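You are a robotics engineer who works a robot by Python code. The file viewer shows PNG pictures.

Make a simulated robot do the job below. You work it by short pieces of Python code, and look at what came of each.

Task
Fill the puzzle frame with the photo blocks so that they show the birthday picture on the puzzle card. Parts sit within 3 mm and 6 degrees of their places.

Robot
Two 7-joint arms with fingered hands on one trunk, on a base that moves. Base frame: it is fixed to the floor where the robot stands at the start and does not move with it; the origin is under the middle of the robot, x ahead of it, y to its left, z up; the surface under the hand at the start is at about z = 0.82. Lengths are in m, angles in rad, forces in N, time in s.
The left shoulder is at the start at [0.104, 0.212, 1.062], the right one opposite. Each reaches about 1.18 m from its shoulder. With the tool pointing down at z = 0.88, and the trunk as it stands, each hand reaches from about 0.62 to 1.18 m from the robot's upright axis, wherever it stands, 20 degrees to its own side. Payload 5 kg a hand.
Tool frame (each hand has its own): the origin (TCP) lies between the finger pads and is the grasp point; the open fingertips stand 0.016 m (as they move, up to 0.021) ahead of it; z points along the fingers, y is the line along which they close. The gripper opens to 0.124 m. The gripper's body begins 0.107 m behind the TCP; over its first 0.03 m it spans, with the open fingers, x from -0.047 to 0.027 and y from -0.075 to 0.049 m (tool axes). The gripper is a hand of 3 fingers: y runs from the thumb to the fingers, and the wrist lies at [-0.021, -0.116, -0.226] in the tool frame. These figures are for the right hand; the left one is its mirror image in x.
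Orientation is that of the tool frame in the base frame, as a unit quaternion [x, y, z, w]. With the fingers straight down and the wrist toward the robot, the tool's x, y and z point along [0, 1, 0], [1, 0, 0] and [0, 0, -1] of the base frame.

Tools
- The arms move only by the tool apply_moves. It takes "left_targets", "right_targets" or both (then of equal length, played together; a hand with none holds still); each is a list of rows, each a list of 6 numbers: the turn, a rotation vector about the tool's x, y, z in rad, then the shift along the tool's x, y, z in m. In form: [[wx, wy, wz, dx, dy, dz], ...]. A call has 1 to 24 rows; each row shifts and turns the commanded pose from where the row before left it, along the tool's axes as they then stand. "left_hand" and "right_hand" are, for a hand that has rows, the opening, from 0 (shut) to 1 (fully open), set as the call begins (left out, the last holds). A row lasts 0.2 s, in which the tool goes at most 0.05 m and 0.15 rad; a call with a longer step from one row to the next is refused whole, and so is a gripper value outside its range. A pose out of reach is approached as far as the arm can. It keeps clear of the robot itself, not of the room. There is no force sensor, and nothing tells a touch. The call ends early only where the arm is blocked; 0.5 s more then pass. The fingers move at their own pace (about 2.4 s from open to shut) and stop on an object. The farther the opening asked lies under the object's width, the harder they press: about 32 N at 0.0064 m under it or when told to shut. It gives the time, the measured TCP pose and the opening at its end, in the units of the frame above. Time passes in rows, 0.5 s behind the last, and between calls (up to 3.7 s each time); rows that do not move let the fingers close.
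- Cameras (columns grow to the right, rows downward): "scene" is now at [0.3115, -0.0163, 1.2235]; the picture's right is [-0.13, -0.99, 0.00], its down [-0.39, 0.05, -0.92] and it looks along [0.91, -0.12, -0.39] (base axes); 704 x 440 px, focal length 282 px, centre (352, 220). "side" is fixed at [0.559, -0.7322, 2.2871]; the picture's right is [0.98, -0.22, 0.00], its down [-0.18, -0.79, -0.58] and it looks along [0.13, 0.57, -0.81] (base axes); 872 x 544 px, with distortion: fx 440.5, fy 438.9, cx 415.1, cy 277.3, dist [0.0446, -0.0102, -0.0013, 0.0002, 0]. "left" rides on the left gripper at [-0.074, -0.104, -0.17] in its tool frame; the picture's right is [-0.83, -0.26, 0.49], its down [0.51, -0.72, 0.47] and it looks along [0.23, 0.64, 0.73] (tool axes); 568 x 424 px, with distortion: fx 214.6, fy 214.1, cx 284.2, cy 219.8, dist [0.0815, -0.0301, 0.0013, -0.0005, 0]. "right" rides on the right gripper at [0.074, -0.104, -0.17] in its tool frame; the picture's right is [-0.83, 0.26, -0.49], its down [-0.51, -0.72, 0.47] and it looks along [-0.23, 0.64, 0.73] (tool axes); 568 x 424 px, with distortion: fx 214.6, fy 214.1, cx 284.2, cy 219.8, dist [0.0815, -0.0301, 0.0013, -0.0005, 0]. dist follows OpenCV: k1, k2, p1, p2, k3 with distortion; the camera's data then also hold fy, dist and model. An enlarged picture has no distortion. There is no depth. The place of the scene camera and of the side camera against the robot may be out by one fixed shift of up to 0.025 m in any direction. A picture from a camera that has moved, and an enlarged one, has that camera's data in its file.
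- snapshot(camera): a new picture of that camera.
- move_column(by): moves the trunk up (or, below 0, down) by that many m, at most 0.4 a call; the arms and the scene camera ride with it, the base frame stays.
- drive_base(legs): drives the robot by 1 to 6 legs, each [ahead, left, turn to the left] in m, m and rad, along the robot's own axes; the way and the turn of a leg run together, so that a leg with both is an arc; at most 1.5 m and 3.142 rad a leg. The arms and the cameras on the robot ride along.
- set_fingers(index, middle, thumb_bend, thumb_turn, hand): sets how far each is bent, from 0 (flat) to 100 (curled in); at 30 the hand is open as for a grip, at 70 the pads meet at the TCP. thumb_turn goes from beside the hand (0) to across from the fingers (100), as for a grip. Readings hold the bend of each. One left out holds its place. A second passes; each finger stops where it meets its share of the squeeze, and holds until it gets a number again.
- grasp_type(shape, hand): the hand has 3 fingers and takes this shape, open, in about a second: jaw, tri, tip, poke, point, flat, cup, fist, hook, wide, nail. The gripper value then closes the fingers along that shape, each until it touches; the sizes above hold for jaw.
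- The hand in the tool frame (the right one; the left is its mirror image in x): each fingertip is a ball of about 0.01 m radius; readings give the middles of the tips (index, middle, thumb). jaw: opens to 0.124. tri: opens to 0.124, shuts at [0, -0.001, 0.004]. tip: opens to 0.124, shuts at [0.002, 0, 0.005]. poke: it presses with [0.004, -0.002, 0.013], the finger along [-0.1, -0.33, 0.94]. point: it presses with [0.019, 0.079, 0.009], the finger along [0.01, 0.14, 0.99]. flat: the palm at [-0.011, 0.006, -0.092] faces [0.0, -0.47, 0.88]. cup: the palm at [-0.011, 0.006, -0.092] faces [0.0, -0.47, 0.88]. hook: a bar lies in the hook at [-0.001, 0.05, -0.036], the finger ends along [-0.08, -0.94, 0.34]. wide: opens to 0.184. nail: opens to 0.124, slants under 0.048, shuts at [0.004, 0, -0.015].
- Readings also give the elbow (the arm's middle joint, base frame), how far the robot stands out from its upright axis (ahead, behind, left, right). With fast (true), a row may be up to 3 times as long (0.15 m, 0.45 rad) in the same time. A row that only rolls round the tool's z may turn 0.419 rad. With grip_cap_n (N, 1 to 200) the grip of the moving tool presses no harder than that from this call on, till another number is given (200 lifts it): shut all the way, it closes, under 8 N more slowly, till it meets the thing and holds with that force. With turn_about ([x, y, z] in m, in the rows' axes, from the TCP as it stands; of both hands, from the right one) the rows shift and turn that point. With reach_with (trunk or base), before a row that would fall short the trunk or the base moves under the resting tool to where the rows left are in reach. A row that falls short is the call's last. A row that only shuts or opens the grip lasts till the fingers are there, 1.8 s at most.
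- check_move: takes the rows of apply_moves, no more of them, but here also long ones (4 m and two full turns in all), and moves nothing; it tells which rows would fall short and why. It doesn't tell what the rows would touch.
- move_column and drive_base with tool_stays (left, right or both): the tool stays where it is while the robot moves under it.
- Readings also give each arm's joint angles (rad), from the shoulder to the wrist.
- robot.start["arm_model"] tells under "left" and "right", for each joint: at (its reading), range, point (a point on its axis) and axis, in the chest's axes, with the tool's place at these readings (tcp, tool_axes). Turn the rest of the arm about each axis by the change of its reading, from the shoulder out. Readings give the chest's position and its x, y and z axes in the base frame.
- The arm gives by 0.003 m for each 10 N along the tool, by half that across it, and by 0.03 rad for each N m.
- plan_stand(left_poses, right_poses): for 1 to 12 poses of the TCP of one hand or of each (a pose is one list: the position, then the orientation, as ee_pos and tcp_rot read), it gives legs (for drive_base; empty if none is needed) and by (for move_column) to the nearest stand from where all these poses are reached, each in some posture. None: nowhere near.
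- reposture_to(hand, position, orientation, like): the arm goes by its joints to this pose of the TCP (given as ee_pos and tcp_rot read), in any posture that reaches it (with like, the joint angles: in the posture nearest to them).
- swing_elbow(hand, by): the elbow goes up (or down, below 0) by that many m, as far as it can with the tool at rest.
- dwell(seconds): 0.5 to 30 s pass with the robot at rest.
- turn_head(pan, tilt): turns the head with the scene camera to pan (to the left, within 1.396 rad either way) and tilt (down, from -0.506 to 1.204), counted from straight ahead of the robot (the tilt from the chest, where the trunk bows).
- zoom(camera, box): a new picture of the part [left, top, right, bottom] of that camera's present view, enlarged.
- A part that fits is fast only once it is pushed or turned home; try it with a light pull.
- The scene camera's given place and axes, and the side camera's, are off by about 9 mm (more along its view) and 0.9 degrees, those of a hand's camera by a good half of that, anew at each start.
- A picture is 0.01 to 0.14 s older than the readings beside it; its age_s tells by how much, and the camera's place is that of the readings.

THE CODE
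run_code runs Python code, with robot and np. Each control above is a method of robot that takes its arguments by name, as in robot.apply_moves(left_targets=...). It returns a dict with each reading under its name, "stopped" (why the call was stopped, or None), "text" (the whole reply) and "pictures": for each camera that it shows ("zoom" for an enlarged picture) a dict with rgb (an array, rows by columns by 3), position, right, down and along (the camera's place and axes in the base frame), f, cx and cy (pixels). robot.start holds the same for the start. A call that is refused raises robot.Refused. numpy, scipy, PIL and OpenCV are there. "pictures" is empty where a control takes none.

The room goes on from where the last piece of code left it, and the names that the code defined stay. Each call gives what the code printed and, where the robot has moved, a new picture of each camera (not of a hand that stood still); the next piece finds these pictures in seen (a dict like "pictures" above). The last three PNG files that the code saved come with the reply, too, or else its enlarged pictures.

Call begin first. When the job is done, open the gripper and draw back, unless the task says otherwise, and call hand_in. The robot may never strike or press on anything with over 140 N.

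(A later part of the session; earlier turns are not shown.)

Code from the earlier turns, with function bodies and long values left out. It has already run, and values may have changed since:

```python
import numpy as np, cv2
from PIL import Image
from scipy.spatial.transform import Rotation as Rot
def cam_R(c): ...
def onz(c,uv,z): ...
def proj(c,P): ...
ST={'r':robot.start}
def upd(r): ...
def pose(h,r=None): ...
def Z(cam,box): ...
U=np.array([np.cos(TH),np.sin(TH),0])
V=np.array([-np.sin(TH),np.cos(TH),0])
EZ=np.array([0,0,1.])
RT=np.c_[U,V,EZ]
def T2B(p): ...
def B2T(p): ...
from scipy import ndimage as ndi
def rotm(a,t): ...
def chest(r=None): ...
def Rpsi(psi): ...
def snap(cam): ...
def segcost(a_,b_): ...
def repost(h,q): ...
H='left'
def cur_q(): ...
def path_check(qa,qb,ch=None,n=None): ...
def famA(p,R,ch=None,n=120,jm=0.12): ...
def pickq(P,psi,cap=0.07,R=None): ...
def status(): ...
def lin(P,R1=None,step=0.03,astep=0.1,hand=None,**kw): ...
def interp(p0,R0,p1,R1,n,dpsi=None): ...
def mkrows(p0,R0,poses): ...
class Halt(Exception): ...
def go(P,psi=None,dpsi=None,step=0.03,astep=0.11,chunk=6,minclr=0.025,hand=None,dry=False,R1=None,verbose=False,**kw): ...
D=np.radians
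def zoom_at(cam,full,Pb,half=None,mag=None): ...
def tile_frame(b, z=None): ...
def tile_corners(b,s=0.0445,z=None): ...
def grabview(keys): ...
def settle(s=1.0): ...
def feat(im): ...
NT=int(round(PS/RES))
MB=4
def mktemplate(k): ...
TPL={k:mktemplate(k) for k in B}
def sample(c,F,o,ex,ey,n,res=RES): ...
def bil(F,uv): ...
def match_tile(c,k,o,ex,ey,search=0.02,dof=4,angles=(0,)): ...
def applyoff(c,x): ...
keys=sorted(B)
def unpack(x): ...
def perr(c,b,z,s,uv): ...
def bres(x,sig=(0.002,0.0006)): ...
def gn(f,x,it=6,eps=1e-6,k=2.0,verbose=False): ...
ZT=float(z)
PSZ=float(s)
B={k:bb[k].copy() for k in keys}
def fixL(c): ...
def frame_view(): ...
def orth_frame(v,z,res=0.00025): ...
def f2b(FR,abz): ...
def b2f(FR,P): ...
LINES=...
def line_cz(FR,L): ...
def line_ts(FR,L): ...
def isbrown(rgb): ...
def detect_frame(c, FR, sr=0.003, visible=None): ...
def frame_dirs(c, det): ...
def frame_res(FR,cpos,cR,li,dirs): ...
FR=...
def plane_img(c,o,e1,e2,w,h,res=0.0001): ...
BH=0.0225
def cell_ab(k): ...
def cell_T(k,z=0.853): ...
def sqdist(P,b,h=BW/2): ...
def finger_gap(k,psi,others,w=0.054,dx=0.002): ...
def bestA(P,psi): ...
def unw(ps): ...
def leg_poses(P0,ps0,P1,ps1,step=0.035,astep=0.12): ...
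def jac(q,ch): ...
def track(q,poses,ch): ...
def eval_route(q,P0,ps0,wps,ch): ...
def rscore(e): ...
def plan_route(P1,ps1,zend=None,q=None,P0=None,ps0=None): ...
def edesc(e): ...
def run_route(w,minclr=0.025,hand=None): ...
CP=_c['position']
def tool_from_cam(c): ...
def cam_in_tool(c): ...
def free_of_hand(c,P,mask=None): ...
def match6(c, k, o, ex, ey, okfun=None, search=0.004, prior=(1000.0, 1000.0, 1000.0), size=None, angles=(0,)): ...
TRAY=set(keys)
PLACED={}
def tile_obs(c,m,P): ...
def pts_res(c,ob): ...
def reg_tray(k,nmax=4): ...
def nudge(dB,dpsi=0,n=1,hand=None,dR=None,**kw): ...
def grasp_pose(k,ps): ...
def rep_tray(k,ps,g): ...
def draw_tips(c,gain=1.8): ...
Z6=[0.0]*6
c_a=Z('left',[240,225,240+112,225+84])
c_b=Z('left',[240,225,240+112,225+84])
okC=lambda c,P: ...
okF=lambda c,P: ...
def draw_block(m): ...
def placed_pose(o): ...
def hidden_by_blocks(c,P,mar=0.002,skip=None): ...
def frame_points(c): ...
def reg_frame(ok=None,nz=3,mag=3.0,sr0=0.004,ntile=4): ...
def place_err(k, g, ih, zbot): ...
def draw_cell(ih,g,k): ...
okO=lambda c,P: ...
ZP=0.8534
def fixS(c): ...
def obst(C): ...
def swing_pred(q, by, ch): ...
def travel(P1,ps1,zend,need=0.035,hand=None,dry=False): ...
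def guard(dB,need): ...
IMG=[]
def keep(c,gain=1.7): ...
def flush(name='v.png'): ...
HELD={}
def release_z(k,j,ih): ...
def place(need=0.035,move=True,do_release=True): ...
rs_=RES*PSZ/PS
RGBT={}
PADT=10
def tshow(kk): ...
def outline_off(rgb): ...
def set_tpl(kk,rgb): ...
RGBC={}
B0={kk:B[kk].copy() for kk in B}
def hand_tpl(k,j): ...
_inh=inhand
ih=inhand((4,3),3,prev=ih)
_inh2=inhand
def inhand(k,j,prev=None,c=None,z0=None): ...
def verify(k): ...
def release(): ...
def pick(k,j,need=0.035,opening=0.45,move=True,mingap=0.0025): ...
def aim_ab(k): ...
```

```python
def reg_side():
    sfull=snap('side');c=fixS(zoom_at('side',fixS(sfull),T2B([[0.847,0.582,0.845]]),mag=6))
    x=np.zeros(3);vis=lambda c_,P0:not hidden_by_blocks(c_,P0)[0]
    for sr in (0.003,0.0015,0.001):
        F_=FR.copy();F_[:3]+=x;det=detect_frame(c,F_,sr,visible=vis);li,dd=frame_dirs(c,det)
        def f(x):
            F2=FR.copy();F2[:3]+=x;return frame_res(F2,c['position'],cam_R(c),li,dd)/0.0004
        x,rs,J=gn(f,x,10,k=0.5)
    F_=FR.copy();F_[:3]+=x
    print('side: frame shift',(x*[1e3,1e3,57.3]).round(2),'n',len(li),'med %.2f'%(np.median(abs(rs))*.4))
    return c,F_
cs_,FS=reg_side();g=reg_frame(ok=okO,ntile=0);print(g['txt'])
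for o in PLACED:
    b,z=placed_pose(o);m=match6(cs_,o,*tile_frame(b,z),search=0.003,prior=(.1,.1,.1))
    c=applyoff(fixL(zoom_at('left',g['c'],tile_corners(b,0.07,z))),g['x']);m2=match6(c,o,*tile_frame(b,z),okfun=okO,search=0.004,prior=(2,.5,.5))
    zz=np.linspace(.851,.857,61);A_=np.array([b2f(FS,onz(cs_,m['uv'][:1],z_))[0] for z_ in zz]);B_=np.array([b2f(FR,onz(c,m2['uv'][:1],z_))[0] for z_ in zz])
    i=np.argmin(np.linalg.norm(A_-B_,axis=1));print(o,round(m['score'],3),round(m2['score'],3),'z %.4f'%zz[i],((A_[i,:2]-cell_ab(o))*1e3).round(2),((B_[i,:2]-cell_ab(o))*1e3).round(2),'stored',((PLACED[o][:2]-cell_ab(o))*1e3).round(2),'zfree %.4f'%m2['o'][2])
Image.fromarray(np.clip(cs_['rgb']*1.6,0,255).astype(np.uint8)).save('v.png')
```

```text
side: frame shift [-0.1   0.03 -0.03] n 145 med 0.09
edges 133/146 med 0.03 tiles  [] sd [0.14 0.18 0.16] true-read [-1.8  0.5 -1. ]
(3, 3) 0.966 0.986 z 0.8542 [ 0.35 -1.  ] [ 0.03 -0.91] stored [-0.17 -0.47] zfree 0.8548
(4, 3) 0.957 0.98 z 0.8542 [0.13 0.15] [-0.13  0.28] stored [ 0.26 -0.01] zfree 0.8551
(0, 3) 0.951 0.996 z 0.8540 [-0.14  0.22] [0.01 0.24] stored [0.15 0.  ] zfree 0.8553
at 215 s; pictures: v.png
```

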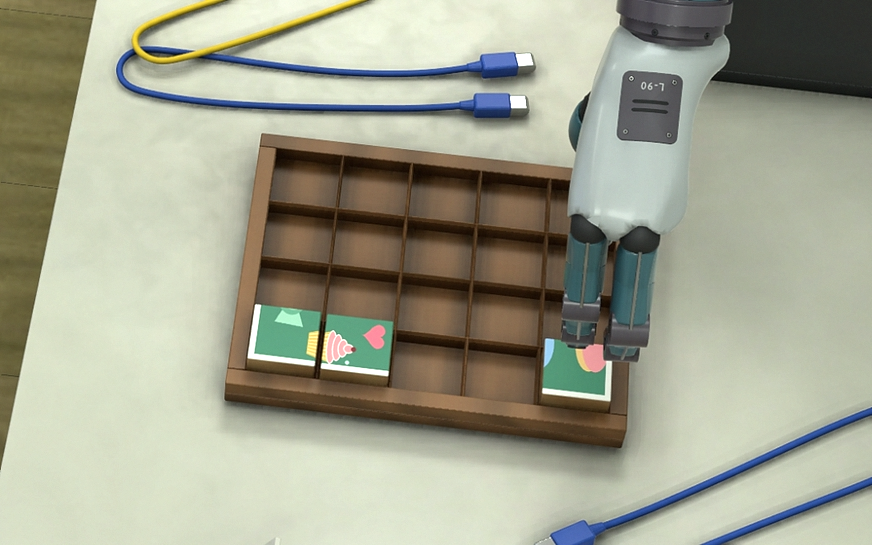

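```python
ZP=0.8542
for o,off in {(3,3):(0.15,-0.95),(4,3):(0,0.2),(0,3):(-0.05,0.23)}.items():PLACED[o][:2]=cell_ab(o)+np.array(off)*1e-3;PLACED[o][3]=ZP
QUIET=True
def place_err(k,g,ih,zbot):
    Rb=g['R']@ih['R'];bot=g['p']+g['R']@(ih['o']+BH*ih['R'][:,2])
    Rw=rotm([0,0,1],FR[2])@np.c_[-V,-U,-EZ];dR=Rw@Rb.T
    tgt=f2b(FR,[*aim_ab(k),zbot])[0];d=tgt-(g['p']+dR@(bot-g['p']))
    e=b2f(FR,bot)[0]-np.r_[aim_ab(k),0];w=np.degrees(B2T(Rot.from_matrix(dR).as_rotvec()))
    if not g.get('shown'):
        print('   off a %.2f b %.2f z %.4f rot'%(e[0]*1e3,e[1]*1e3,e[2]),w.round(1),'|',g['txt']);g['shown']=True
    return d,dR,e,w
CAP=10
def pick(k,j,need=0.035,opening=0.45,move=True,mingap=0.0025):
    ps=unw(B[k][2]+j*np.pi/2);gp=finger_gap(k,ps,TRAY,w=opening*.12);print('PICK',k,'psi %.0f'%np.degrees(ps),'gaps',[(round(d*1e3),o) for d,o in gp])
    if gp and gp[0][0]<mingap:raise Halt('fingers too near a neighbour')
    pg,Rg=grasp_pose(k,ps)
    if move: travel(np.r_[B2T(pg)[:2],0.895],ps,0.849,need,hand=opening)
    settle(.7)
    g=reg_tray(k);d,w=rep_tray(k,ps,g)
    if g.get('dtarget') is None or abs(g['dtarget']).max()>1.0 or np.linalg.norm(d[:2])>0.008:raise Halt('target not where expected')
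    guard(d,need-0.008)
    nudge(d+[0,0,0.021],dR=Rot.from_rotvec(w).as_matrix(),n=3);settle(.5)
    for i in range(3):
        g=reg_tray(k,3);d,w=rep_tray(k,ps,g)
        if np.linalg.norm(d[:2])<0.0025:break
        nudge(d+[0,0,0.021],dR=Rot.from_rotvec(w).as_matrix(),n=2);settle(.5)
    nudge(d,n=3);settle(.5)
    for i in range(4):
        g=reg_tray(k,3);d,w=rep_tray(k,ps,g)
        if g.get('dtarget') is None or abs(g['dtarget']).max()>1.5:raise Halt('block moved?')
        if (abs(d[2])<0.0008 and np.linalg.norm(d[:2])<0.0015) or i==3:break
        nudge(d*.8,n=2);settle(.5)
    status();z0=(g['R'].T@(T2B([*B[k][:2],ZT])-g['p']))[2]
    upd(robot.apply_moves(left_targets=[Z6],left_hand=0.0,grip_cap_n=CAP));r=upd(robot.apply_moves(left_targets=[Z6]*6))
    if not 0.034<r['left_grip_width']<0.045:raise Halt('grip width %.4f'%r['left_grip_width'])
    ih=inhand(k,j,z0=z0)
    if ih['score']<0.9: keep(ih['c']);raise Halt('cannot see the block in the hand')
    nudge([0,0,0.015],n=3);nudge([0,0,0.035],n=2)
    ih=inhand(k,j,prev=ih);keep(draw_block(ih) if ih['score']>.5 else ih['c'])
    TRAY.discard(k);HELD.update(k=k,j=j,ih=ih)
    if ih['score']<0.9 or abs(ih['rv']).max()>5 or abs(ih['o'][2])>0.004:raise Halt('block sits badly in the hand')
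try:
    pick((1,3),1);place()
    pick((2,3),1);place()
finally: flush()
```

```text
PICK (1, 3) psi 157 gaps [(6, (2, 3)), (24, (0, 1)), (39, (0, 0))]
route swing 0 arm 0.079 hand 0.073 jm 0.26 dq 0.06 q6 1.23 q4 1.27 n 21 qend [ 1.56  0.54 -1.91  1.27 -1.24  1.65  0.56] [((0.92, 0.07, 0.95), 157), ((0.92, 0.07, 0.9), 157)]
13:1.00 00:1.00 42:1.00 11:0.99 rms 0.03 true-read [0.9 0.3 1.7] to go [ -1.1  -0.8 -45.3] rot [-0.06  0.19  0.11] tgt [ 0.0005 -0.0209]
13:1.00 00:1.00 42:0.99 rms 0.03 true-read [ 0.3 -0.3  2. ] to go [ -0.4   1.2 -22.4] rot [-0.12  0.24  0.14] tgt [ 0.014  -0.0128]
13:1.00 00:1.00 12:0.99 rms 0.04 true-read [0.9 1.3 2.8] to go [ 0.7 -0.5  0.4] rot [-0.07  0.15  0.12] tgt [-0.0703  0.0043]
t=226.7 T [0.9138 0.0674 0.8474] psi 157.01 tilt 0.16 q [ 1.567  0.527 -1.937  1.269 -1.229  1.632  0.555] clr 0.079/0.072 w 0.0568 chest [0.2448 0.0229 1.3705]
inhand 0.989 o [ 2.22 -1.28 -1.88] rot [ 0.3  -0.01 -0.96] bias 0.0 tipsmid -2.2 w 38.6
inhand 0.994 o [ 2.23 -1.26 -1.85] rot [ 0.32 -0.21 -0.9 ] bias 0.0 tipsmid -2.2 w 38.7
PLACE (1, 3) psi 90
route swing 0 arm 0.116 hand 0.075 jm 0.21 dq 0.12 q6 1.42 q4 1.36 n 20 qend [ 1.79  1.27 -2.26  1.74 -2.14  1.42 -0.63] [((0.91, 0.07, 0.95), 157), ((0.97, 0.33, 0.95), 123), ((0.9, 0.51, 0.95), 90), ((0.9, 0.51, 0.9), 90)]
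inhand 0.985 o [ 2.28 -1.74 -2.19] rot [-0.17  0.91 -0.94] bias 0.0 tipsmid -2.2 w 40.1
   release at 0.8388 deep
   off a -0.70 b -0.54 z 0.8774 rot [-0.3 -1.1 -0.8] | edges 18/32 med 0.11 tiles 03:0.99 [0.19] sd [0.17 0.27 0.51] true-read [ 0.1 -1.   1. ]
   off a 0.66 b 0.92 z 0.8562 rot [ 0.1  0.1 -0.1] | edges 32/28 med 0.10 tiles  [] sd [0.17 0.35 0.36] true-read [0.4 0.  0.1]
inhand 0.985 o [ 2.2  -1.83 -2.37] rot [-0.02  0.98 -0.98] bias 0.0 tipsmid -2.2 w 40.1
   off a -0.58 b -0.78 z 0.8452 rot [ 0.3  0.1 -0.1] | edges 19/29 med 0.08 tiles  [] sd [0.24 0.37 0.34] true-read [-1.2  0.4  1.3]
inhand 0.987 o [ 2.13 -1.84 -2.53] rot [ 0.24  0.74 -0.97] bias 0.0 tipsmid -2.2 w 40.1
   off a -0.32 b -0.16 z 0.8396 rot [ 0.7  0.4 -0. ] | edges 12/28 med 0.07 tiles  [] sd [0.27 0.49 0.57] true-read [-0.6  1.   0.6]
t=243.5 T [0.8962 0.5116 0.859 ] psi 88.81 tilt 1.28 q [ 1.689  1.307 -2.128  1.765 -2.196  1.445 -0.646] clr 0.121/0.188 w 0.0401 chest [0.2483 0.023  1.3698]
   edges 21/44 med 0.07 tiles 03:0.99 [0.03] sd [0.24 0.21 0.48] true-read [-0.1  0.6 -0.4]
   placed (1, 3) score 0.992 vis 0.84 off [-0.21  0.34] z 0.8556 rot [-0.38 -0.38 -0.45]
PICK (2, 3) psi 200 gaps [(18, (0, 1)), (21, (3, 0)), (29, (4, 1))]
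route swing 0 arm 0.033 hand 0.074 jm 0.20 dq 0.09 q6 1.50 q4 0.92 n 35 qend [ 1.53  0.47 -1.86  0.92 -0.94  1.5   0.92] [((0.83, 0.48, 0.95), 200), ((0.99, 0.04, 0.95), 200), ((0.99, 0.04, 0.9), 200)]
Traceback (most recent call last):
  File "code54", line 45, in <module>
    pick((2,3),1);place()
    ~~~~^^^^^^^^^
  File "code54", line 18, in pick
    if move: travel(np.r_[B2T(pg)[:2],0.895],ps,0.849,need,hand=opening)
             ~~~~~~^^^^^^^^^^^^^^^^^^^^^^^^^^^^^^^^^^^^^^^^^^^^^^^^^^^^^
  File "code48", line 37, in travel
    if e['c'].min()<need or e['jm']<0.06 or e['dq']>0.35:raise Halt('no good route')
                                                         ^^^^^^^^^^^^^^^^^^^^^^^^^^^
Halt: no good route
at 248 s; pictures: scene, left, side, v.png
```

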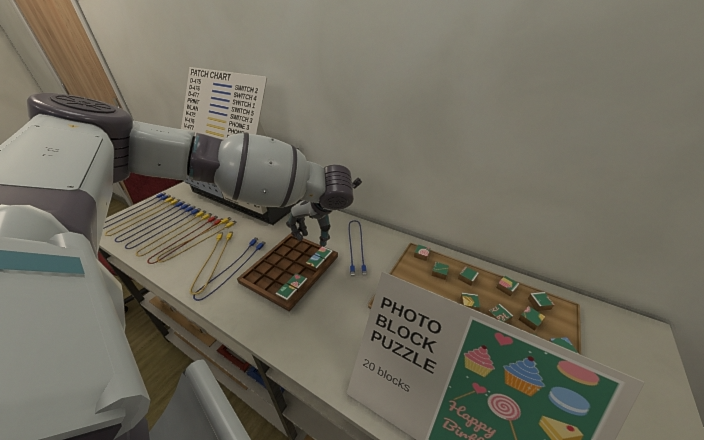

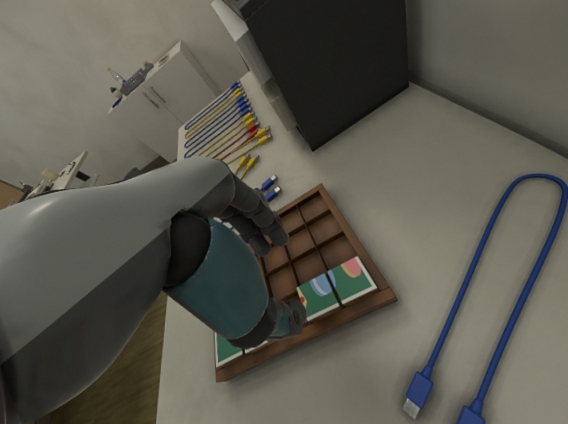

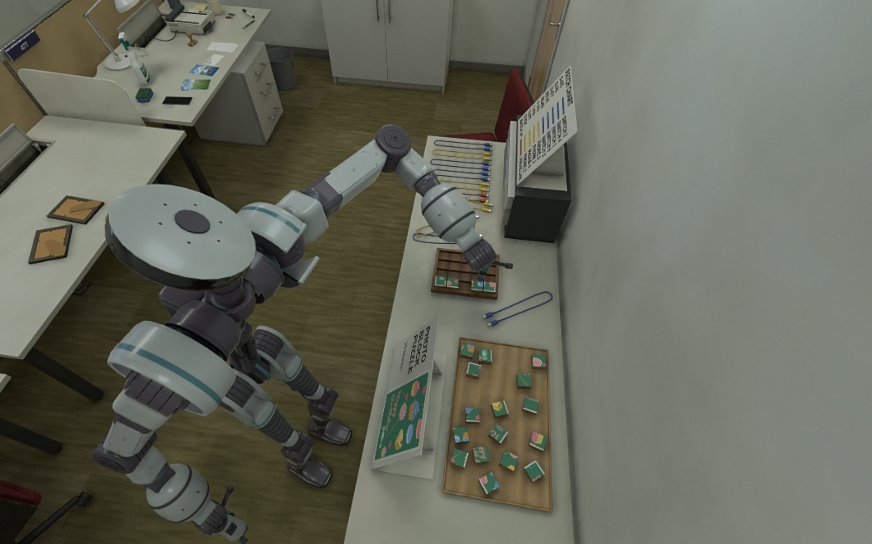

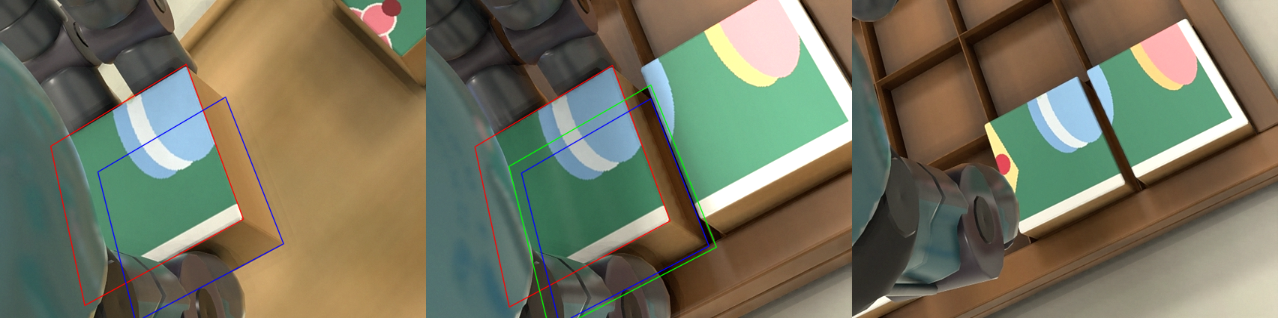

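```python
def detect_frame(c,FR,sr=0.003,visible=None):
    im=c['rgb'].astype(np.float32);Hh,Ww=im.shape[:2];cam=b2f(FR,c['position'])[0];out=[]
    st=0.0001;off=np.arange(-sr-.0015,sr+.0015,st);al=np.linspace(-.0025,.0025,9)
    for li,L in enumerate(LINES):
        cc,zz=line_cz(FR,L);k,ax,sg=L;dcam=sg*(cam[ax]-cc)
        if k=='o' and dcam>-0.004:
            if dcam<0.035: continue
            k='n'
        if k=='i' and dcam>-0.04: continue
        for t in line_ts(FR,L):
            def P(o_,t_):
                X=np.zeros((o_.size,3));X[:,ax]=cc+o_.ravel();X[:,1-ax]=t_.ravel();X[:,2]=zz;return f2b(FR,X)
            P0=P(np.array([0.]),np.array([t]));q=((P0-c['position'])@cam_R(c).T)[0]
            if q[2]<0.05:continue
            uv0=proj(c,P0)[0]
            if not(8<uv0[0]<Ww-8 and 8<uv0[1]<Hh-8):continue
            if visible is not None and not visible(c,P0[0]):continue
            O,A=np.meshgrid(off,t+al,indexing='ij');uv=proj(c,P(O,A))
            if uv.min()<1 or uv[:,0].max()>Ww-2 or uv[:,1].max()>Hh-2:continue
            pr=bil(im,uv).reshape(len(off),len(al),3).mean(1);lum=np.log(pr.sum(1)+10)
            px=np.linalg.norm(c['position']-P0[0])/c['f'];sig=max(0.0002,0.7*px)/st
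            mid=abs(off)<sr
            if k=='r':
                resp=-ndi.gaussian_filter1d(lum,sig*1.2,order=2,mode='nearest')*(sig*1.2)**2;thr=0.02
            elif k=='o':
                resp=sg*ndi.gaussian_filter1d(pr[:,2],sig,order=1,mode='nearest')*sig/(pr[:,2].max()+1);thr=0.1
            elif k=='n':
                resp=-sg*ndi.gaussian_filter1d(lum,sig,order=1,mode='nearest')*sig;thr=0.04
            else:
                resp=sg*ndi.gaussian_filter1d(lum,sig,order=1,mode='nearest')*sig;thr=0.06
            j=np.argmax(np.where(mid,resp,-9))
            if resp[j]<thr or not(mid[j-1] and mid[j+1]):continue
            lo,hi=max(0,j-13),min(len(off)-1,j+13)
            if k=='o':
                a_,b_=(pr[lo],pr[hi]) if sg>0 else (pr[hi],pr[lo])
                if not isbrown(a_) or isbrown(b_) or b_[1]<1.3*a_[1]:continue
            elif not isbrown(pr[lo:hi]).all():continue
            d=0.5*(resp[j-1]-resp[j+1])/(resp[j-1]-2*resp[j]+resp[j+1])
            out.append((li,proj(c,P(np.array([off[j]+d*st+(sg*NB if k=='n' else 0)]),np.array([t])))[0],resp[j],k))
    return out
def frame_points(c):
    cam=b2f(FR,c['position'])[0];X=[]
    for L in LINES:
        cc,zz=line_cz(FR,L);kk,ax,sg=L;dcam=sg*(cam[ax]-cc)
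        if kk=='o' and -0.004<dcam<0.035: continue
        if kk=='i' and dcam>-0.04: continue
        for t in line_ts(FR,L):
            x=[0,0,zz];x[ax]=cc;x[1-ax]=t;X.append(x)
    return f2b(FR,np.array(X))
NB=0.0
def reg_frame(ok=None,nz=3,mag=3.0,sr0=0.004,ntile=4):
    ok=ok or okF
    full=snap('left');c0=fixL(full)
    P=frame_points(c0);P=P[ok(c0,P)&~hidden_by_blocks(c0,P)];cs_=[]
    if len(P):
        uv=proj(c0,P);wgt=1/np.linalg.norm(P-c0['position'],axis=1);w,h=568/mag,424/mag
        for i in range(nz):
            bst_=max(((wgt[(uv[:,0]>x+4)&(uv[:,0]<x+w-4)&(uv[:,1]>y+4)&(uv[:,1]<y+h-4)].sum(),x,y) for x in np.linspace(0,568-w-.01,25) for y in np.linspace(0,424-h-.01,20)))
            if bst_[0]<15:break
            _,x,y=bst_;cs_.append(fixL(Z('left',[x,y,x+w,y+h])));wgt[(uv[:,0]>x+4)&(uv[:,0]<x+w-4)&(uv[:,1]>y+4)&(uv[:,1]<y+h-4)]=0
    tobs=[];info=[];cand=[];gg=np.linspace(-.024,.024,7);GXx,GYy=[a.reshape(-1,1) for a in np.meshgrid(gg,gg)]
    for o in PLACED:
        b,z=placed_pose(o);o_,ex,ey=tile_frame(b,z);fr=ok(c0,o_+GXx*ex+GYy*ey).mean()
        if fr>0.65:cand.append((np.linalg.norm(o_-pose(H)[0])+0.2*(1-fr),o))
    for _,o in sorted(cand)[:ntile]:
        b,z=placed_pose(o);c=fixL(zoom_at('left',c0,tile_corners(b,0.07,z)))
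        m=match6(c,o,*tile_frame(b,z),okfun=ok,search=0.006,prior=(.5,.2,.2));info.append('%d%d:%.2f'%(*o,m['score']))
        if m['score']>0.94:tobs.append(tile_obs(c,m,np.r_[[tile_frame(b,z)[0]],tile_corners(b,PSZ,z)]))
    x=np.zeros(6);pri=np.repeat([.002,.0015],3)
    if tobs: x,_,_=gn(lambda x:np.concatenate([pts_res(applyoff(c0,x),ob)/2 for ob in tobs]+[x/pri]),x,6,k=1.5)
    vis=lambda c,P0:bool(ok(c,P0)[0] and not hidden_by_blocks(c,P0)[0])
    for sr in ((0.002,0.001) if tobs else (sr0,0.002,0.001)):
        L_,D_=[np.zeros(0,int)],[np.zeros((0,3))];kinds=[]
        for c in cs_:
            c2=applyoff(c,x);det=detect_frame(c2,FR,sr,visible=vis)
            if det:a_,b_=frame_dirs(c2,det);L_.append(a_);D_.append(b_);kinds+=[d[3] for d in det]
        li,dd=np.concatenate(L_),np.concatenate(D_);sg_=np.array([0.001 if kk=='n' else 0.0004 for kk in kinds])
        def f(x):
            c2=applyoff(c0,x);return np.concatenate([frame_res(FR,c2['position'],cam_R(c2),li,dd)/sg_]+[pts_res(c2,ob)/2 for ob in tobs]+[x/pri])
        x,rs,J=gn(f,x,12,k=0.5)
    c1_=applyoff(c0,x);p,R=tool_from_cam(c1_);cov=np.linalg.inv(J.T@J)
    Jp=np.stack([(tool_from_cam(applyoff(c0,x+d))[0]-p)/1e-5 for d in np.eye(6)*1e-5],1);sd=np.sqrt(np.diag(RT.T@Jp@cov@Jp.T@RT))*1e3
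    ax=np.array([LINES[l][1] for l in li]);tr=[(np.abs(pts_res(c1_,ob)[:3]).max()*.12).round(2) for ob in tobs]
    rr=rs[:len(li)]*sg_*1e3;isn=np.array([kk=='n' for kk in kinds],bool)
    nb=np.median(rr[isn]*np.array([LINES[l][2] for l in li[isn]])) if isn.any() else 0
    txt='edges %d/%d med %.2f n%d:%.2f tiles %s %s sd %s'%((ax==0).sum(),(ax==1).sum(),np.median(abs(rr)) if len(li) else 0,isn.sum(),nb,' '.join(info),[float(t) for t in tr],sd.round(2))
    return dict(p=p,R=R,x=x,txt=txt,sd=sd,full=full,cs=cs_,c=c1_)
print(reg_frame(ok=okO)['txt'])
try:
    pick((2,3),1,need=0.03);place(need=0.03)
finally: flush()
```

```text
edges 21/73 med 0.11 n29:-0.27 tiles 03:0.99 13:0.99 [0.12, 0.09] sd [0.22 0.16 0.39]
PICK (2, 3) psi 200 gaps [(18, (0, 1)), (21, (3, 0)), (29, (4, 1))]
route swing 0 arm 0.033 hand 0.074 jm 0.20 dq 0.09 q6 1.50 q4 0.92 n 35 qend [ 1.53  0.47 -1.86  0.92 -0.94  1.5   0.92] [((0.83, 0.48, 0.95), 200), ((0.99, 0.04, 0.95), 200), ((0.99, 0.04, 0.9), 200)]
23:0.99 00:1.00 42:0.99 rms 0.03 true-read [ 0.4 -0.9  2. ] to go [  0.7   1.6 -46.8] rot [0.39 0.18 0.05] tgt [ 0.0218 -0.0179]
23:0.99 00:1.00 rms 0.03 true-read [0.8 0.3 3.1] to go [  0.4  -0.4 -21.5] rot [ 0.02 -0.2  -0.07] tgt [ 0.0088 -0.0067]
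23:0.99 00:1.00 rms 0.04 true-read [-0.8 -0.   2.3] to go [ 0.1 -0.6  1.2] rot [-0.02 -0.27 -0.06] tgt [0.0015 0.0031]
23:0.99 00:1.00 rms 0.03 true-read [-0.1 -0.2  1.2] to go [ 0.  -0.6  0.2] rot [-0.1  -0.14 -0.06] tgt [0.009  0.0074]
t=263.2 T [0.9924 0.0399 0.8492] psi -160.05 tilt 0.16 q [ 1.511  0.469 -1.843  0.908 -0.951  1.513  0.92 ] clr 0.034/0.094 w 0.0564 chest [0.2469 0.0232 1.3707]
inhand 0.983 o [ 2.54 -1.22 -1.69] rot [-0.25 -0.36  0.62] bias -0.4 tipsmid -1.4 w 38.6
inhand 0.990 o [ 1.97 -1.36 -1.45] rot [ 0.05  0.2  -0.29] bias -0.4 tipsmid -1.8 w 37.5
PLACE (2, 3) psi 90
route swing 0 arm 0.033 hand 0.077 jm 0.21 dq 0.09 q6 1.48 q4 1.04 n 29 qend [ 1.71  1.36 -2.18  1.87 -2.21  1.48 -0.59] [((0.99, 0.04, 0.95), 200), ((0.83, 0.48, 0.95), 145), ((0.85, 0.51, 0.95), 90), ((0.85, 0.51, 0.9), 90)]
inhand 0.988 o [ 1.82 -1.75 -1.94] rot [ 0.3   0.53 -0.09] bias -0.4 tipsmid -2.5 w 36.9
   release at 0.8393 deep
   off a -0.45 b -0.05 z 0.8735 rot [ 0.2 -0.5  0. ] | edges 129/97 med 0.08 n20:-0.52 tiles 13:0.99 03:0.99 [0.14, 0.12] sd [0.1  0.12 0.24]
   off a 0.35 b -0.60 z 0.8584 rot [ 0.2 -0.3 -0.3] | edges 84/69 med 0.08 n15:-0.43 tiles 13:0.99 03:0.99 [0.13, 0.15] sd [0.09 0.14 0.24]
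inhand 0.989 o [ 1.81 -1.76 -1.96] rot [ 0.37  0.54 -0.12] bias -0.4 tipsmid -2.5 w 36.9
   off a -0.11 b 0.47 z 0.8452 rot [ 0.3 -0.3 -0.3] | edges 74/71 med 0.10 n18:-0.36 tiles 13:0.99 03:0.99 [0.09, 0.13] sd [0.08 0.14 0.24]
inhand 0.988 o [ 1.81 -1.9  -1.95] rot [0.3  0.35 0.02] bias -0.4 tipsmid -2.5 w 37.1
   off a -0.21 b -0.31 z 0.8402 rot [ 0.3 -0.1 -0.1] | edges 81/81 med 0.10 n24:-0.37 tiles 13:0.99 03:0.99 [0.13, 0.14] sd [0.07 0.14 0.23]
t=282.0 T [0.8482 0.5124 0.8596] psi 89.98 tilt 0.11 q [ 1.653  1.363 -2.124  1.861 -2.222  1.485 -0.595] clr 0.105/0.171 w 0.0371 chest [0.2435 0.0243 1.3738]
   edges 86/98 med 0.09 n27:-0.47 tiles 13:0.98 03:0.99 [0.09, 0.01] sd [0.18 0.14 0.25]
   placed (2, 3) score 0.989 vis 0.90 off [-0.29  0.38] z 0.8535 rot [0.63 0.07 0.02]
at 287 s; pictures: scene, left, side, v.png
```

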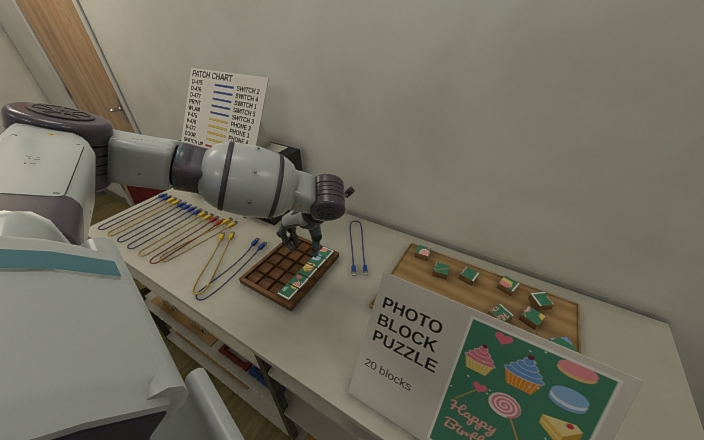

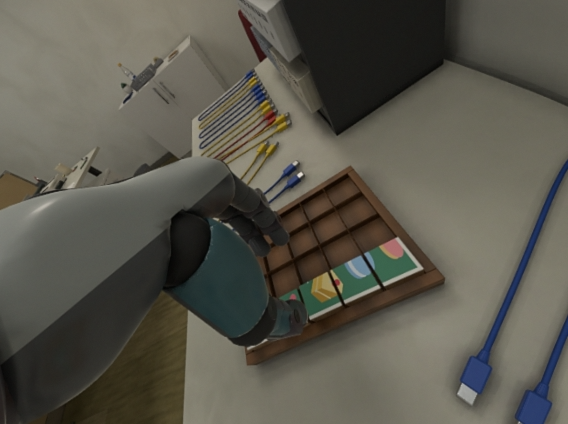

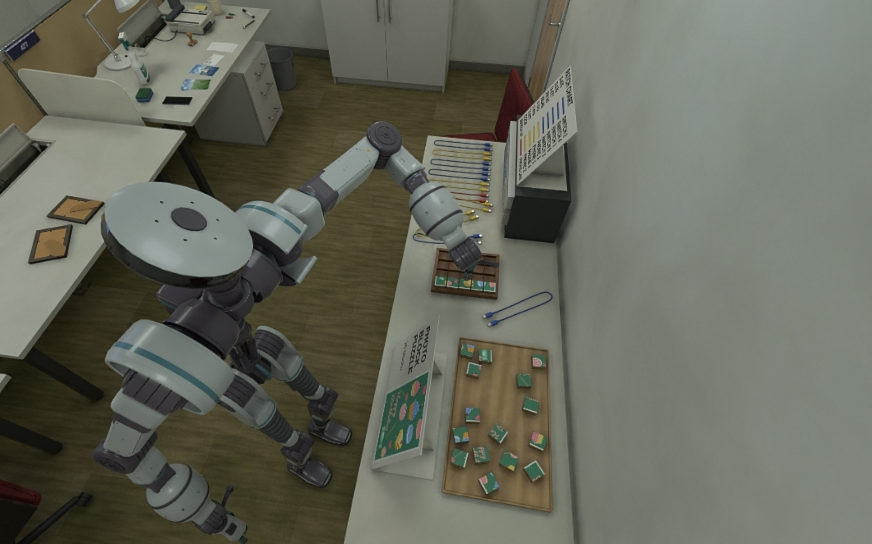

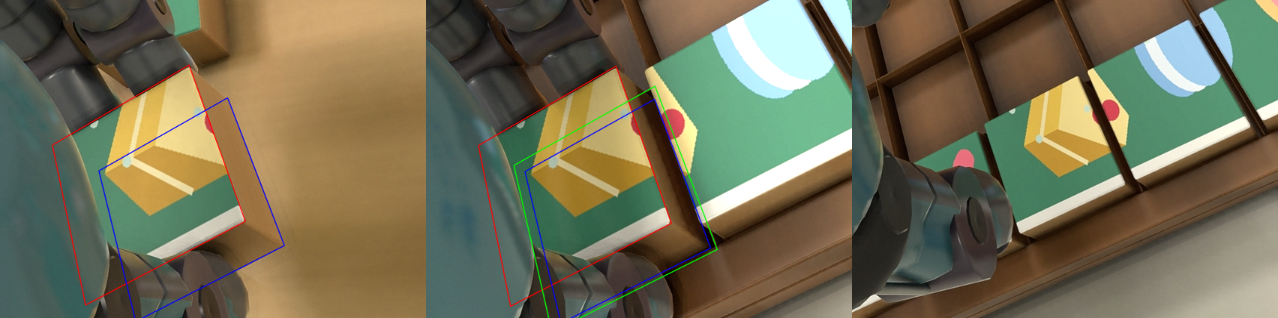

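```python
NB=0.00045;CAP=8
def preview(k,j):
    ps=unw(B[k][2]+j*np.pi/2);gp=finger_gap(k,ps,TRAY);print('PREVIEW',k,'%.0f>%d'%(np.degrees(ps),j*90),[(round(d*1e3),o) for d,o in gp])
    s,w,e,by=travel(np.r_[B[k][:2],0.895],ps,0.849,dry=True)
    q=track(e['Q'][-1],[(T2B([*B[k][:2],z]),Rpsi(ps)) for z in(.87,.9)],chest())[-1]
    s,w,e=plan_route(cell_T(k,0.895),unw(j*np.pi/2),0.858,q,np.r_[B[k][:2],.9],ps);print('   place',edesc(e))
for k_,j_ in (((1,0),2),((1,0),3),((0,0),1),((3,0),3),((4,0),1)):preview(k_,j_)
```

```text
PREVIEW (1, 0) -18>180 [(44, (4, 0)), (46, (3, 0)), (60, (2, 2))]
route swing 0 arm 0.080 hand 0.031 jm 0.37 dq 0.18 q6 0.60 q4 1.27 n 32 qend [ 1.57  0.53 -1.97  1.27 -2.26  0.67 -1.97] [((0.97, 0.33, 0.95), -18), ((1.11, -0.05, 0.95), -18), ((1.11, -0.05, 0.9), -18)]
   place arm 0.084 hand 0.031 jm 0.16 dq 0.15 q6 0.75 q4 0.93 n 36 qend [ 1.4   1.17 -1.8   0.93 -1.36  1.71 -0.02]
PREVIEW (1, 0) 72>270 [(12, (4, 0)), (35, (4, 1)), (44, (2, 2))]
route swing 0 arm 0.073 hand 0.035 jm 0.29 dq 0.12 q6 1.55 q4 0.77 n 26 qend [ 1.5   0.15 -1.9   0.77 -2.    1.55 -0.87] [((0.97, 0.33, 0.95), 90), ((0.97, 0.33, 0.95), 72), ((1.11, -0.05, 0.95), 72), ((1.11, -0.05, 0.9), 72)]
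   place arm 0.009 hand 0.035 jm 0.16 dq 0.12 q6 1.28 q4 0.90 n 47 qend [ 1.3   1.34 -1.78  0.9  -0.57  1.28  1.03]
PREVIEW (0, 0) 172>90 [(22, (1, 1)), (28, (4, 2)), (98, (3, 2))]
route swing 0 arm 0.070 hand 0.057 jm 0.17 dq 0.13 q6 1.62 q4 1.35 n 17 qend [ 1.47  0.73 -1.8   1.35 -1.24  1.62  0.69] [((0.9, 0.4, 0.95), 131), ((0.9, 0.16, 0.95), 172), ((0.9, 0.16, 0.9), 172)]
   place arm 0.105 hand 0.060 jm 0.16 dq 0.14 q6 1.27 q4 1.44 n 22 qend [ 1.64  1.33 -2.1   1.44 -2.14  1.27 -0.92]
PREVIEW (3, 0) 148>270 [(17, (0, 1)), (21, (2, 2)), (42, (3, 1))]
route swing 0 arm 0.058 hand 0.066 jm 0.12 dq 0.12 q6 1.70 q4 0.72 n 29 qend [ 1.48  0.17 -1.84  0.72 -1.33  1.8   0.26] [((0.83, 0.48, 0.95), 148), ((0.99, -0.04, 0.95), 148), ((0.99, -0.04, 0.9), 148)]
   place arm 0.058 hand 0.066 jm 0.12 dq 0.11 q6 1.15 q4 0.88 n 27 qend [ 1.37  1.55 -1.9   1.22 -0.59  1.15  1.03]
PREVIEW (4, 0) 36>90 [(19, (1, 0)), (25, (2, 2)), (70, (0, 2))]
route swing 0 arm 0.069 hand 0.052 jm 0.29 dq 0.08 q6 1.31 q4 0.99 n 25 qend [ 1.54  0.17 -1.96  0.99 -2.17  1.31 -1.17] [((0.97, 0.33, 0.95), 90), ((1.1, -0.14, 0.95), 36), ((1.1, -0.14, 0.9), 36)]
   place arm 0.086 hand 0.052 jm 0.29 dq 0.08 q6 1.35 q4 1.11 n 32 qend [ 1.67  1.68 -2.18  1.9  -2.37  1.35 -0.78]
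at 287 s; pictures: none, as the robot has not moved
```

```python
try:
    pick((1,0),2,need=0.028);place(need=0.027)
    pick((0,0),1);place()
finally: flush()
```

```text
PICK (1, 0) psi -18 gaps [(44, (4, 0)), (46, (3, 0)), (60, (2, 2))]
route swing 0 arm 0.080 hand 0.032 jm 0.37 dq 0.18 q6 0.60 q4 1.28 n 32 qend [ 1.57  0.53 -1.97  1.28 -2.26  0.67 -1.97] [((0.97, 0.33, 0.95), -18), ((1.11, -0.05, 0.95), -18), ((1.11, -0.05, 0.9), -18)]
10:1.00 40:0.99 22:1.00 rms 0.05 true-read [-1.3  1.1  1. ] to go [  0.2  -0.4 -45. ] rot [ 0.27 -0.25 -0.19] tgt [0.0413 0.077 ]
10:1.00 40:0.99 22:1.00 rms 0.05 true-read [-0.4  3.4  1.9] to go [ -0.7  -0.  -21. ] rot [ 0.1   0.19 -0.17] tgt [0.0287 0.074 ]
10:1.00 40:0.99 22:1.00 rms 0.06 true-read [-1.3  1.9  3.1] to go [ 0.4 -0.9 -0.9] rot [ 0.11  0.32 -0.18] tgt [0.0632 0.0669]
10:1.00 40:0.99 22:1.00 rms 0.05 true-read [-0.6  2.   1.1] to go [ 1.2 -0.7 -0.6] rot [ 0.07  0.43 -0.26] tgt [0.0495 0.0638]
t=301.1 T [ 1.1096 -0.051   0.85  ] psi -18.11 tilt 0.32 q [ 1.597  0.531 -1.988  1.297 -2.274  0.675 -1.932] clr 0.082/0.033 w 0.0553 chest [0.2469 0.0232 1.3704]
inhand 0.995 o [ 3.49 -0.88 -0.92] rot [-0.27 -0.2   2.35] bias 0.9 tipsmid -2.3 w 37.8
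inhand 0.997 o [ 2.95 -0.66 -0.8 ] rot [0.49 0.97 1.74] bias 0.9 tipsmid -1.9 w 36.8
PLACE (1, 0) psi 180
route swing 0 arm 0.081 hand 0.032 jm 0.16 dq 0.14 q6 0.75 q4 0.95 n 36 qend [ 1.43  1.18 -1.83  0.95 -1.35  1.7  -0.03] [((1.11, -0.05, 0.95), -18), ((0.97, 0.33, 0.95), 81), ((0.89, 0.66, 0.95), 180), ((0.89, 0.66, 0.9), 180)]
inhand 0.993 o [ 2.87 -0.54 -0.65] rot [0.63 1.04 1.76] bias 0.9 tipsmid -1.8 w 36.9
   release at 0.8390 deep
   off a -2.51 b -0.25 z 0.8729 rot [0.9 1.  2. ] | edges 10/20 med 0.07 n12:-0.22 tiles 03:0.98 13:0.98 [0.06, 0.05] sd [0.18 0.23 0.31]
   off a 1.72 b -0.23 z 0.8507 rot [ 0.2 -0.2 -0.1] | edges 10/24 med 0.07 n18:-0.06 tiles 03:0.98 13:0.98 [0.07, 0.02] sd [0.23 0.21 0.27]
   off a -0.03 b -0.10 z 0.8505 rot [ 0.2 -0.2 -0.1] | edges 9/23 med 0.09 n17:-0.07 tiles 03:0.98 13:0.98 [0.08, 0.01] sd [0.23 0.22 0.27]
inhand 0.995 o [ 2.8  -0.59 -0.74] rot [0.72 1.01 1.68] bias 0.9 tipsmid -1.8 w 36.9
   off a 0.02 b 0.01 z 0.8460 rot [ 0.1 -0.  -0.2] | edges 11/24 med 0.07 n18:-0.00 tiles 03:0.98 13:0.98 [0.1, 0.01] sd [0.22 0.21 0.26]
inhand 0.995 o [ 2.77 -0.72 -0.78] rot [0.73 0.83 1.81] bias 0.9 tipsmid -2.2 w 36.8
   off a -0.39 b -0.63 z 0.8394 rot [-0.  -0.1 -0.1] | edges 11/22 med 0.10 n16:-0.11 tiles 03:0.98 13:0.98 [0.06, 0.0] sd [0.22 0.22 0.26]
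t=322.6 T [0.8926 0.6543 0.8608] psi -178.36 tilt 1.17 q [ 1.408  1.171 -1.799  0.925 -1.353  1.73   0.002] clr 0.081/0.041 w 0.0368 chest [0.2449 0.0245 1.3714]
   edges 33/39 med 0.05 n9:-0.14 tiles 03:0.99 [0.08] sd [0.24 0.23 0.34]
   placed (1, 0) score 0.996 vis 0.87 off [-0.39 -0.32] z 0.8549 rot [-0.36 -0.22 -0.64]
PICK (0, 0) psi 172 gaps [(22, (1, 1)), (28, (4, 2)), (98, (3, 2))]
route swing 0 arm 0.069 hand 0.058 jm 0.16 dq 0.07 q6 1.64 q4 1.15 n 21 qend [ 1.47  0.75 -1.77  1.36 -1.26  1.64  0.7 ] [((0.9, 0.4, 0.95), 182), ((0.9, 0.4, 0.95), 172), ((0.9, 0.16, 0.95), 172), ((0.9, 0.16, 0.9), 172)]
00:1.00 42:0.99 11:0.99 01:0.99 rms 0.03 true-read [-0.2 -0.8  2. ] to go [  0.9   1.5 -46.7] rot [ 0.21  0.02 -0.13] tgt [0.0074 0.0052]
00:1.00 42:0.99 11:0.99 rms 0.04 true-read [ 1.7 -0.5  1.1] to go [  0.5  -1.  -21.1] rot [ 0.18 -0.08  0.32] tgt [ 0.0019 -0.0234]
00:1.00 42:0.99 11:0.99 rms 0.03 true-read [ 1.  -0.9  1.4] to go [ 0.5  0.9 -0.5] rot [ 0.06 -0.05  0.38] tgt [-0.0094 -0.0277]
t=337.8 T [0.9011 0.1621 0.8496] psi 171.78 tilt 0.00 q [ 1.471  0.75  -1.772  1.367 -1.264  1.639  0.695] clr 0.069/0.056 w 0.0545 chest [0.2466 0.0234 1.3705]
inhand 0.994 o [ 1.21 -0.34 -1.04] rot [ 0.1  -0.44 -1.27] bias 0.6 tipsmid -0.9 w 40.5
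inhand 0.998 o [ 1.33 -0.18 -0.77] rot [-0.07 -0.31 -1.24] bias 0.6 tipsmid -0.9 w 40.5
PLACE (0, 0) psi 90
route swing 0 arm 0.104 hand 0.060 jm 0.15 dq 0.13 q6 1.30 q4 1.45 n 25 qend [ 1.57  1.35 -1.99  1.45 -2.16  1.3  -0.94] [((0.9, 0.16, 0.95), 172), ((0.9, 0.4, 0.95), 172), ((0.94, 0.65, 0.95), 90), ((0.94, 0.65, 0.9), 90)]
inhand 0.993 o [ 1.34 -0.21 -0.64] rot [-0.01 -0.41 -1.19] bias 0.6 tipsmid -0.9 w 40.5
   release at 0.8385 deep
   off a 0.21 b -0.23 z 0.8735 rot [ 0.3  0.7 -1.7] | edges 64/58 med 0.05 n8:-0.25 tiles  [] sd [0.17 0.12 0.35]
   off a -0.24 b -1.13 z 0.8575 rot [-0.1  0.2  0.4] | edges 63/56 med 0.05 n5:-0.26 tiles  [] sd [0.2  0.12 0.41]
inhand 0.993 o [ 1.35 -0.18 -0.59] rot [-0.06 -0.38 -1.17] bias 0.6 tipsmid -0.9 w 40.5
   off a 0.05 b 0.52 z 0.8458 rot [-0.1 -0.3 -0. ] | edges 73/58 med 0.05 n14:-0.17 tiles  [] sd [0.2  0.11 0.36]
inhand 0.993 o [ 1.27 -0.33 -0.77] rot [-0.07 -0.56 -1.13] bias 0.6 tipsmid -0.9 w 40.5
   off a 0.08 b -0.36 z 0.8395 rot [-0.3 -0.   0. ] | edges 75/56 med 0.08 n21:-0.14 tiles  [] sd [0.19 0.11 0.34]
t=355.7 T [0.9441 0.653  0.8602] psi 88.70 tilt 0.92 q [ 1.553  1.337 -1.986  1.442 -2.166  1.297 -0.967] clr 0.152/0.078 w 0.0405 chest [0.2441 0.0232 1.3726]
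   edges 88/73 med 0.05 n5:-0.27 tiles  [] sd [0.12 0.19 0.28]
   placed (0, 0) score 0.995 vis 0.94 off [-0.3 -0.6] z 0.8547 rot [-0.05  0.04 -0.16]
at 360 s; pictures: scene, left, side, v.png
```

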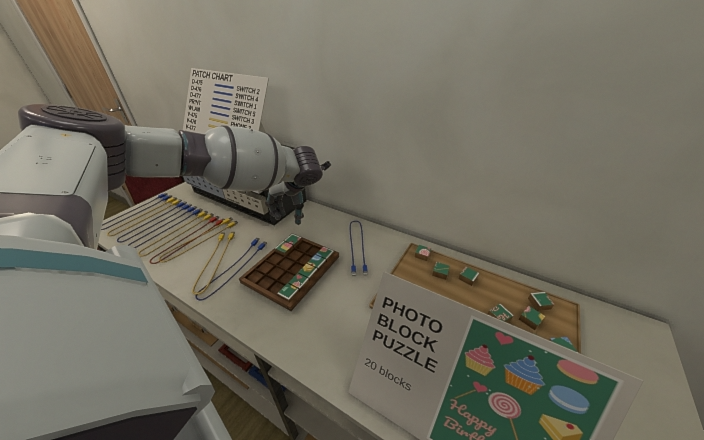

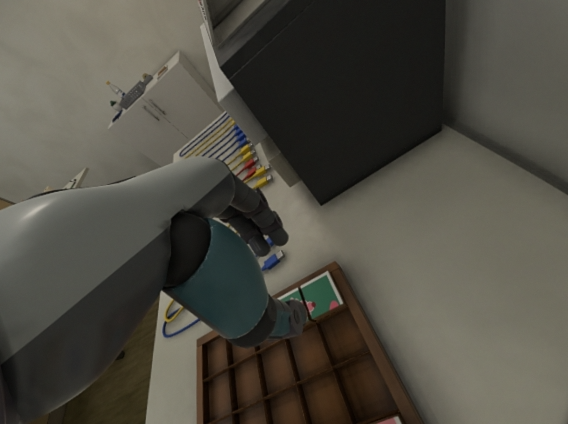

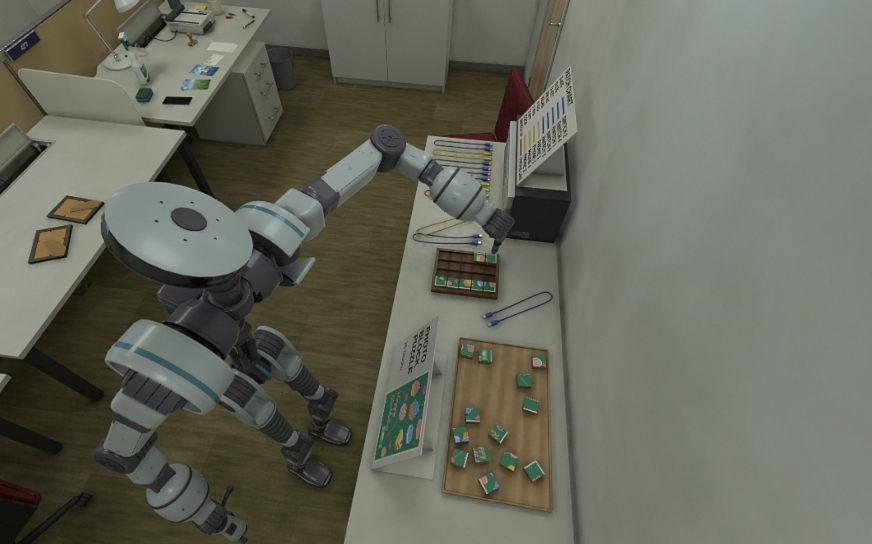

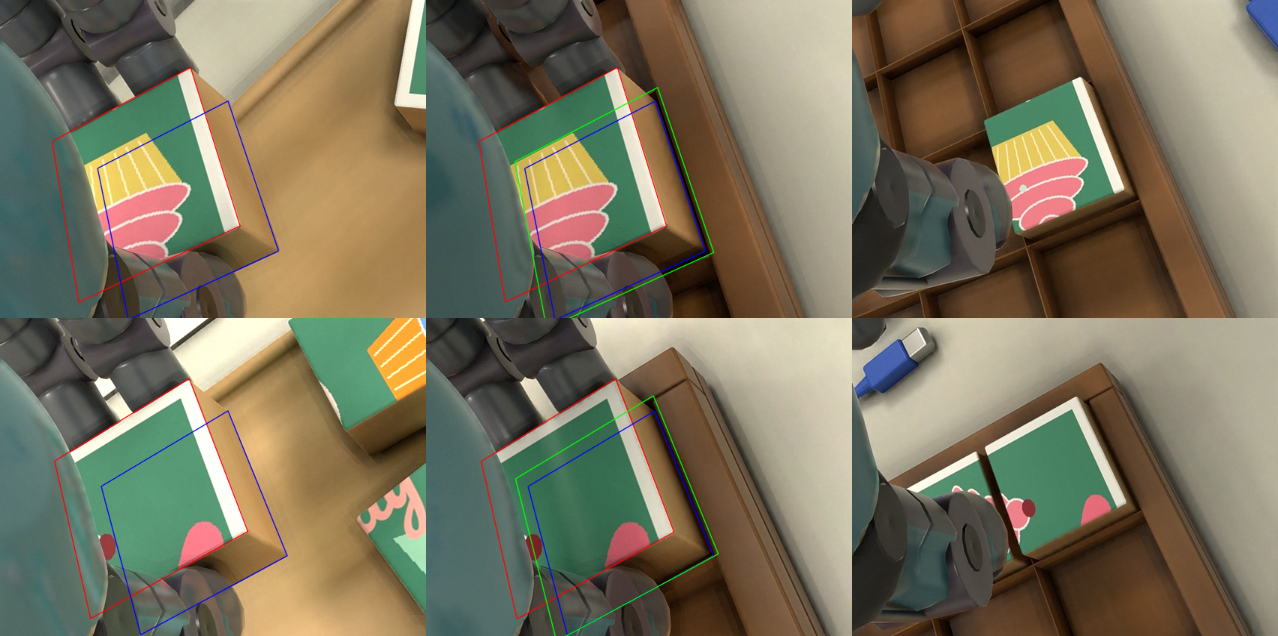

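```python
NB=0.0005
def refresh(tiles,ref):
    g=reg_tray(ref,5);print(g['info'],g['rms']);c0=applyoff(fixL(g['full']),g['x'])
    for o in tiles:
        if not free_of_hand(c0,tile_corners(B[o],0.052)).all():print(o,'hidden');continue
        c=applyoff(fixL(zoom_at('left',c0,tile_corners(B[o],0.065))),g['x']);o_,ex,ey=tile_frame(B[o])
        im,ok=sample(c,c['rgb'].astype(np.float32),o_,ex,ey,NT+2*MB+2*PADT,rs_)
        if not ok.all():print(o,'cut');continue
        im=im/im[20:-20,20:-20].mean()*90;dx,dy=set_tpl(o,im);B[o][:2]+=B2T(dx*ex+dy*ey)[:2];RGBT[o]=im;keep(tshow(o));print(o,'refreshed',round(dx*1e3,2),round(dy*1e3,2))
try:
    travel([0.97,-0.03,0.97],D(110),None,0.04,hand=0.45);settle(.7);status()
    refresh([(4,0),(3,1),(0,2),(2,0),(2,2)],(3,0))
finally: flush()
```

```text
route swing 0.03 arm 0.126 hand 0.108 jm 0.19 dq 0.08 q6 1.43 q4 1.26 n 20 qend [ 1.77  0.3  -2.04  1.26 -1.42  1.79 -0.05] [((0.97, -0.03, 0.97), 110)]
  after swing arm 0.127 hand 0.108 jm 0.18 dq 0.08 q6 1.43 q4 1.25 n 20 qend [ 1.78  0.3  -2.04  1.25 -1.42  1.79 -0.05]
t=368.9 T [ 0.9713 -0.0304  0.9727] psi 110.26 tilt 0.26 q [ 1.773  0.312 -2.007  1.265 -1.438  1.812 -0.044] clr 0.140/0.107 w 0.056 chest [0.246  0.0234 1.3707]
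30:1.00 31:0.99 41:1.00 32:1.00 42:0.98 0.027573931505300863
(4, 0) hidden
(3, 1) refreshed -0.02 -0.29
(0, 2) hidden
(2, 0) hidden
(2, 2) hidden
at 369 s; pictures: scene, left, side, v.png
```

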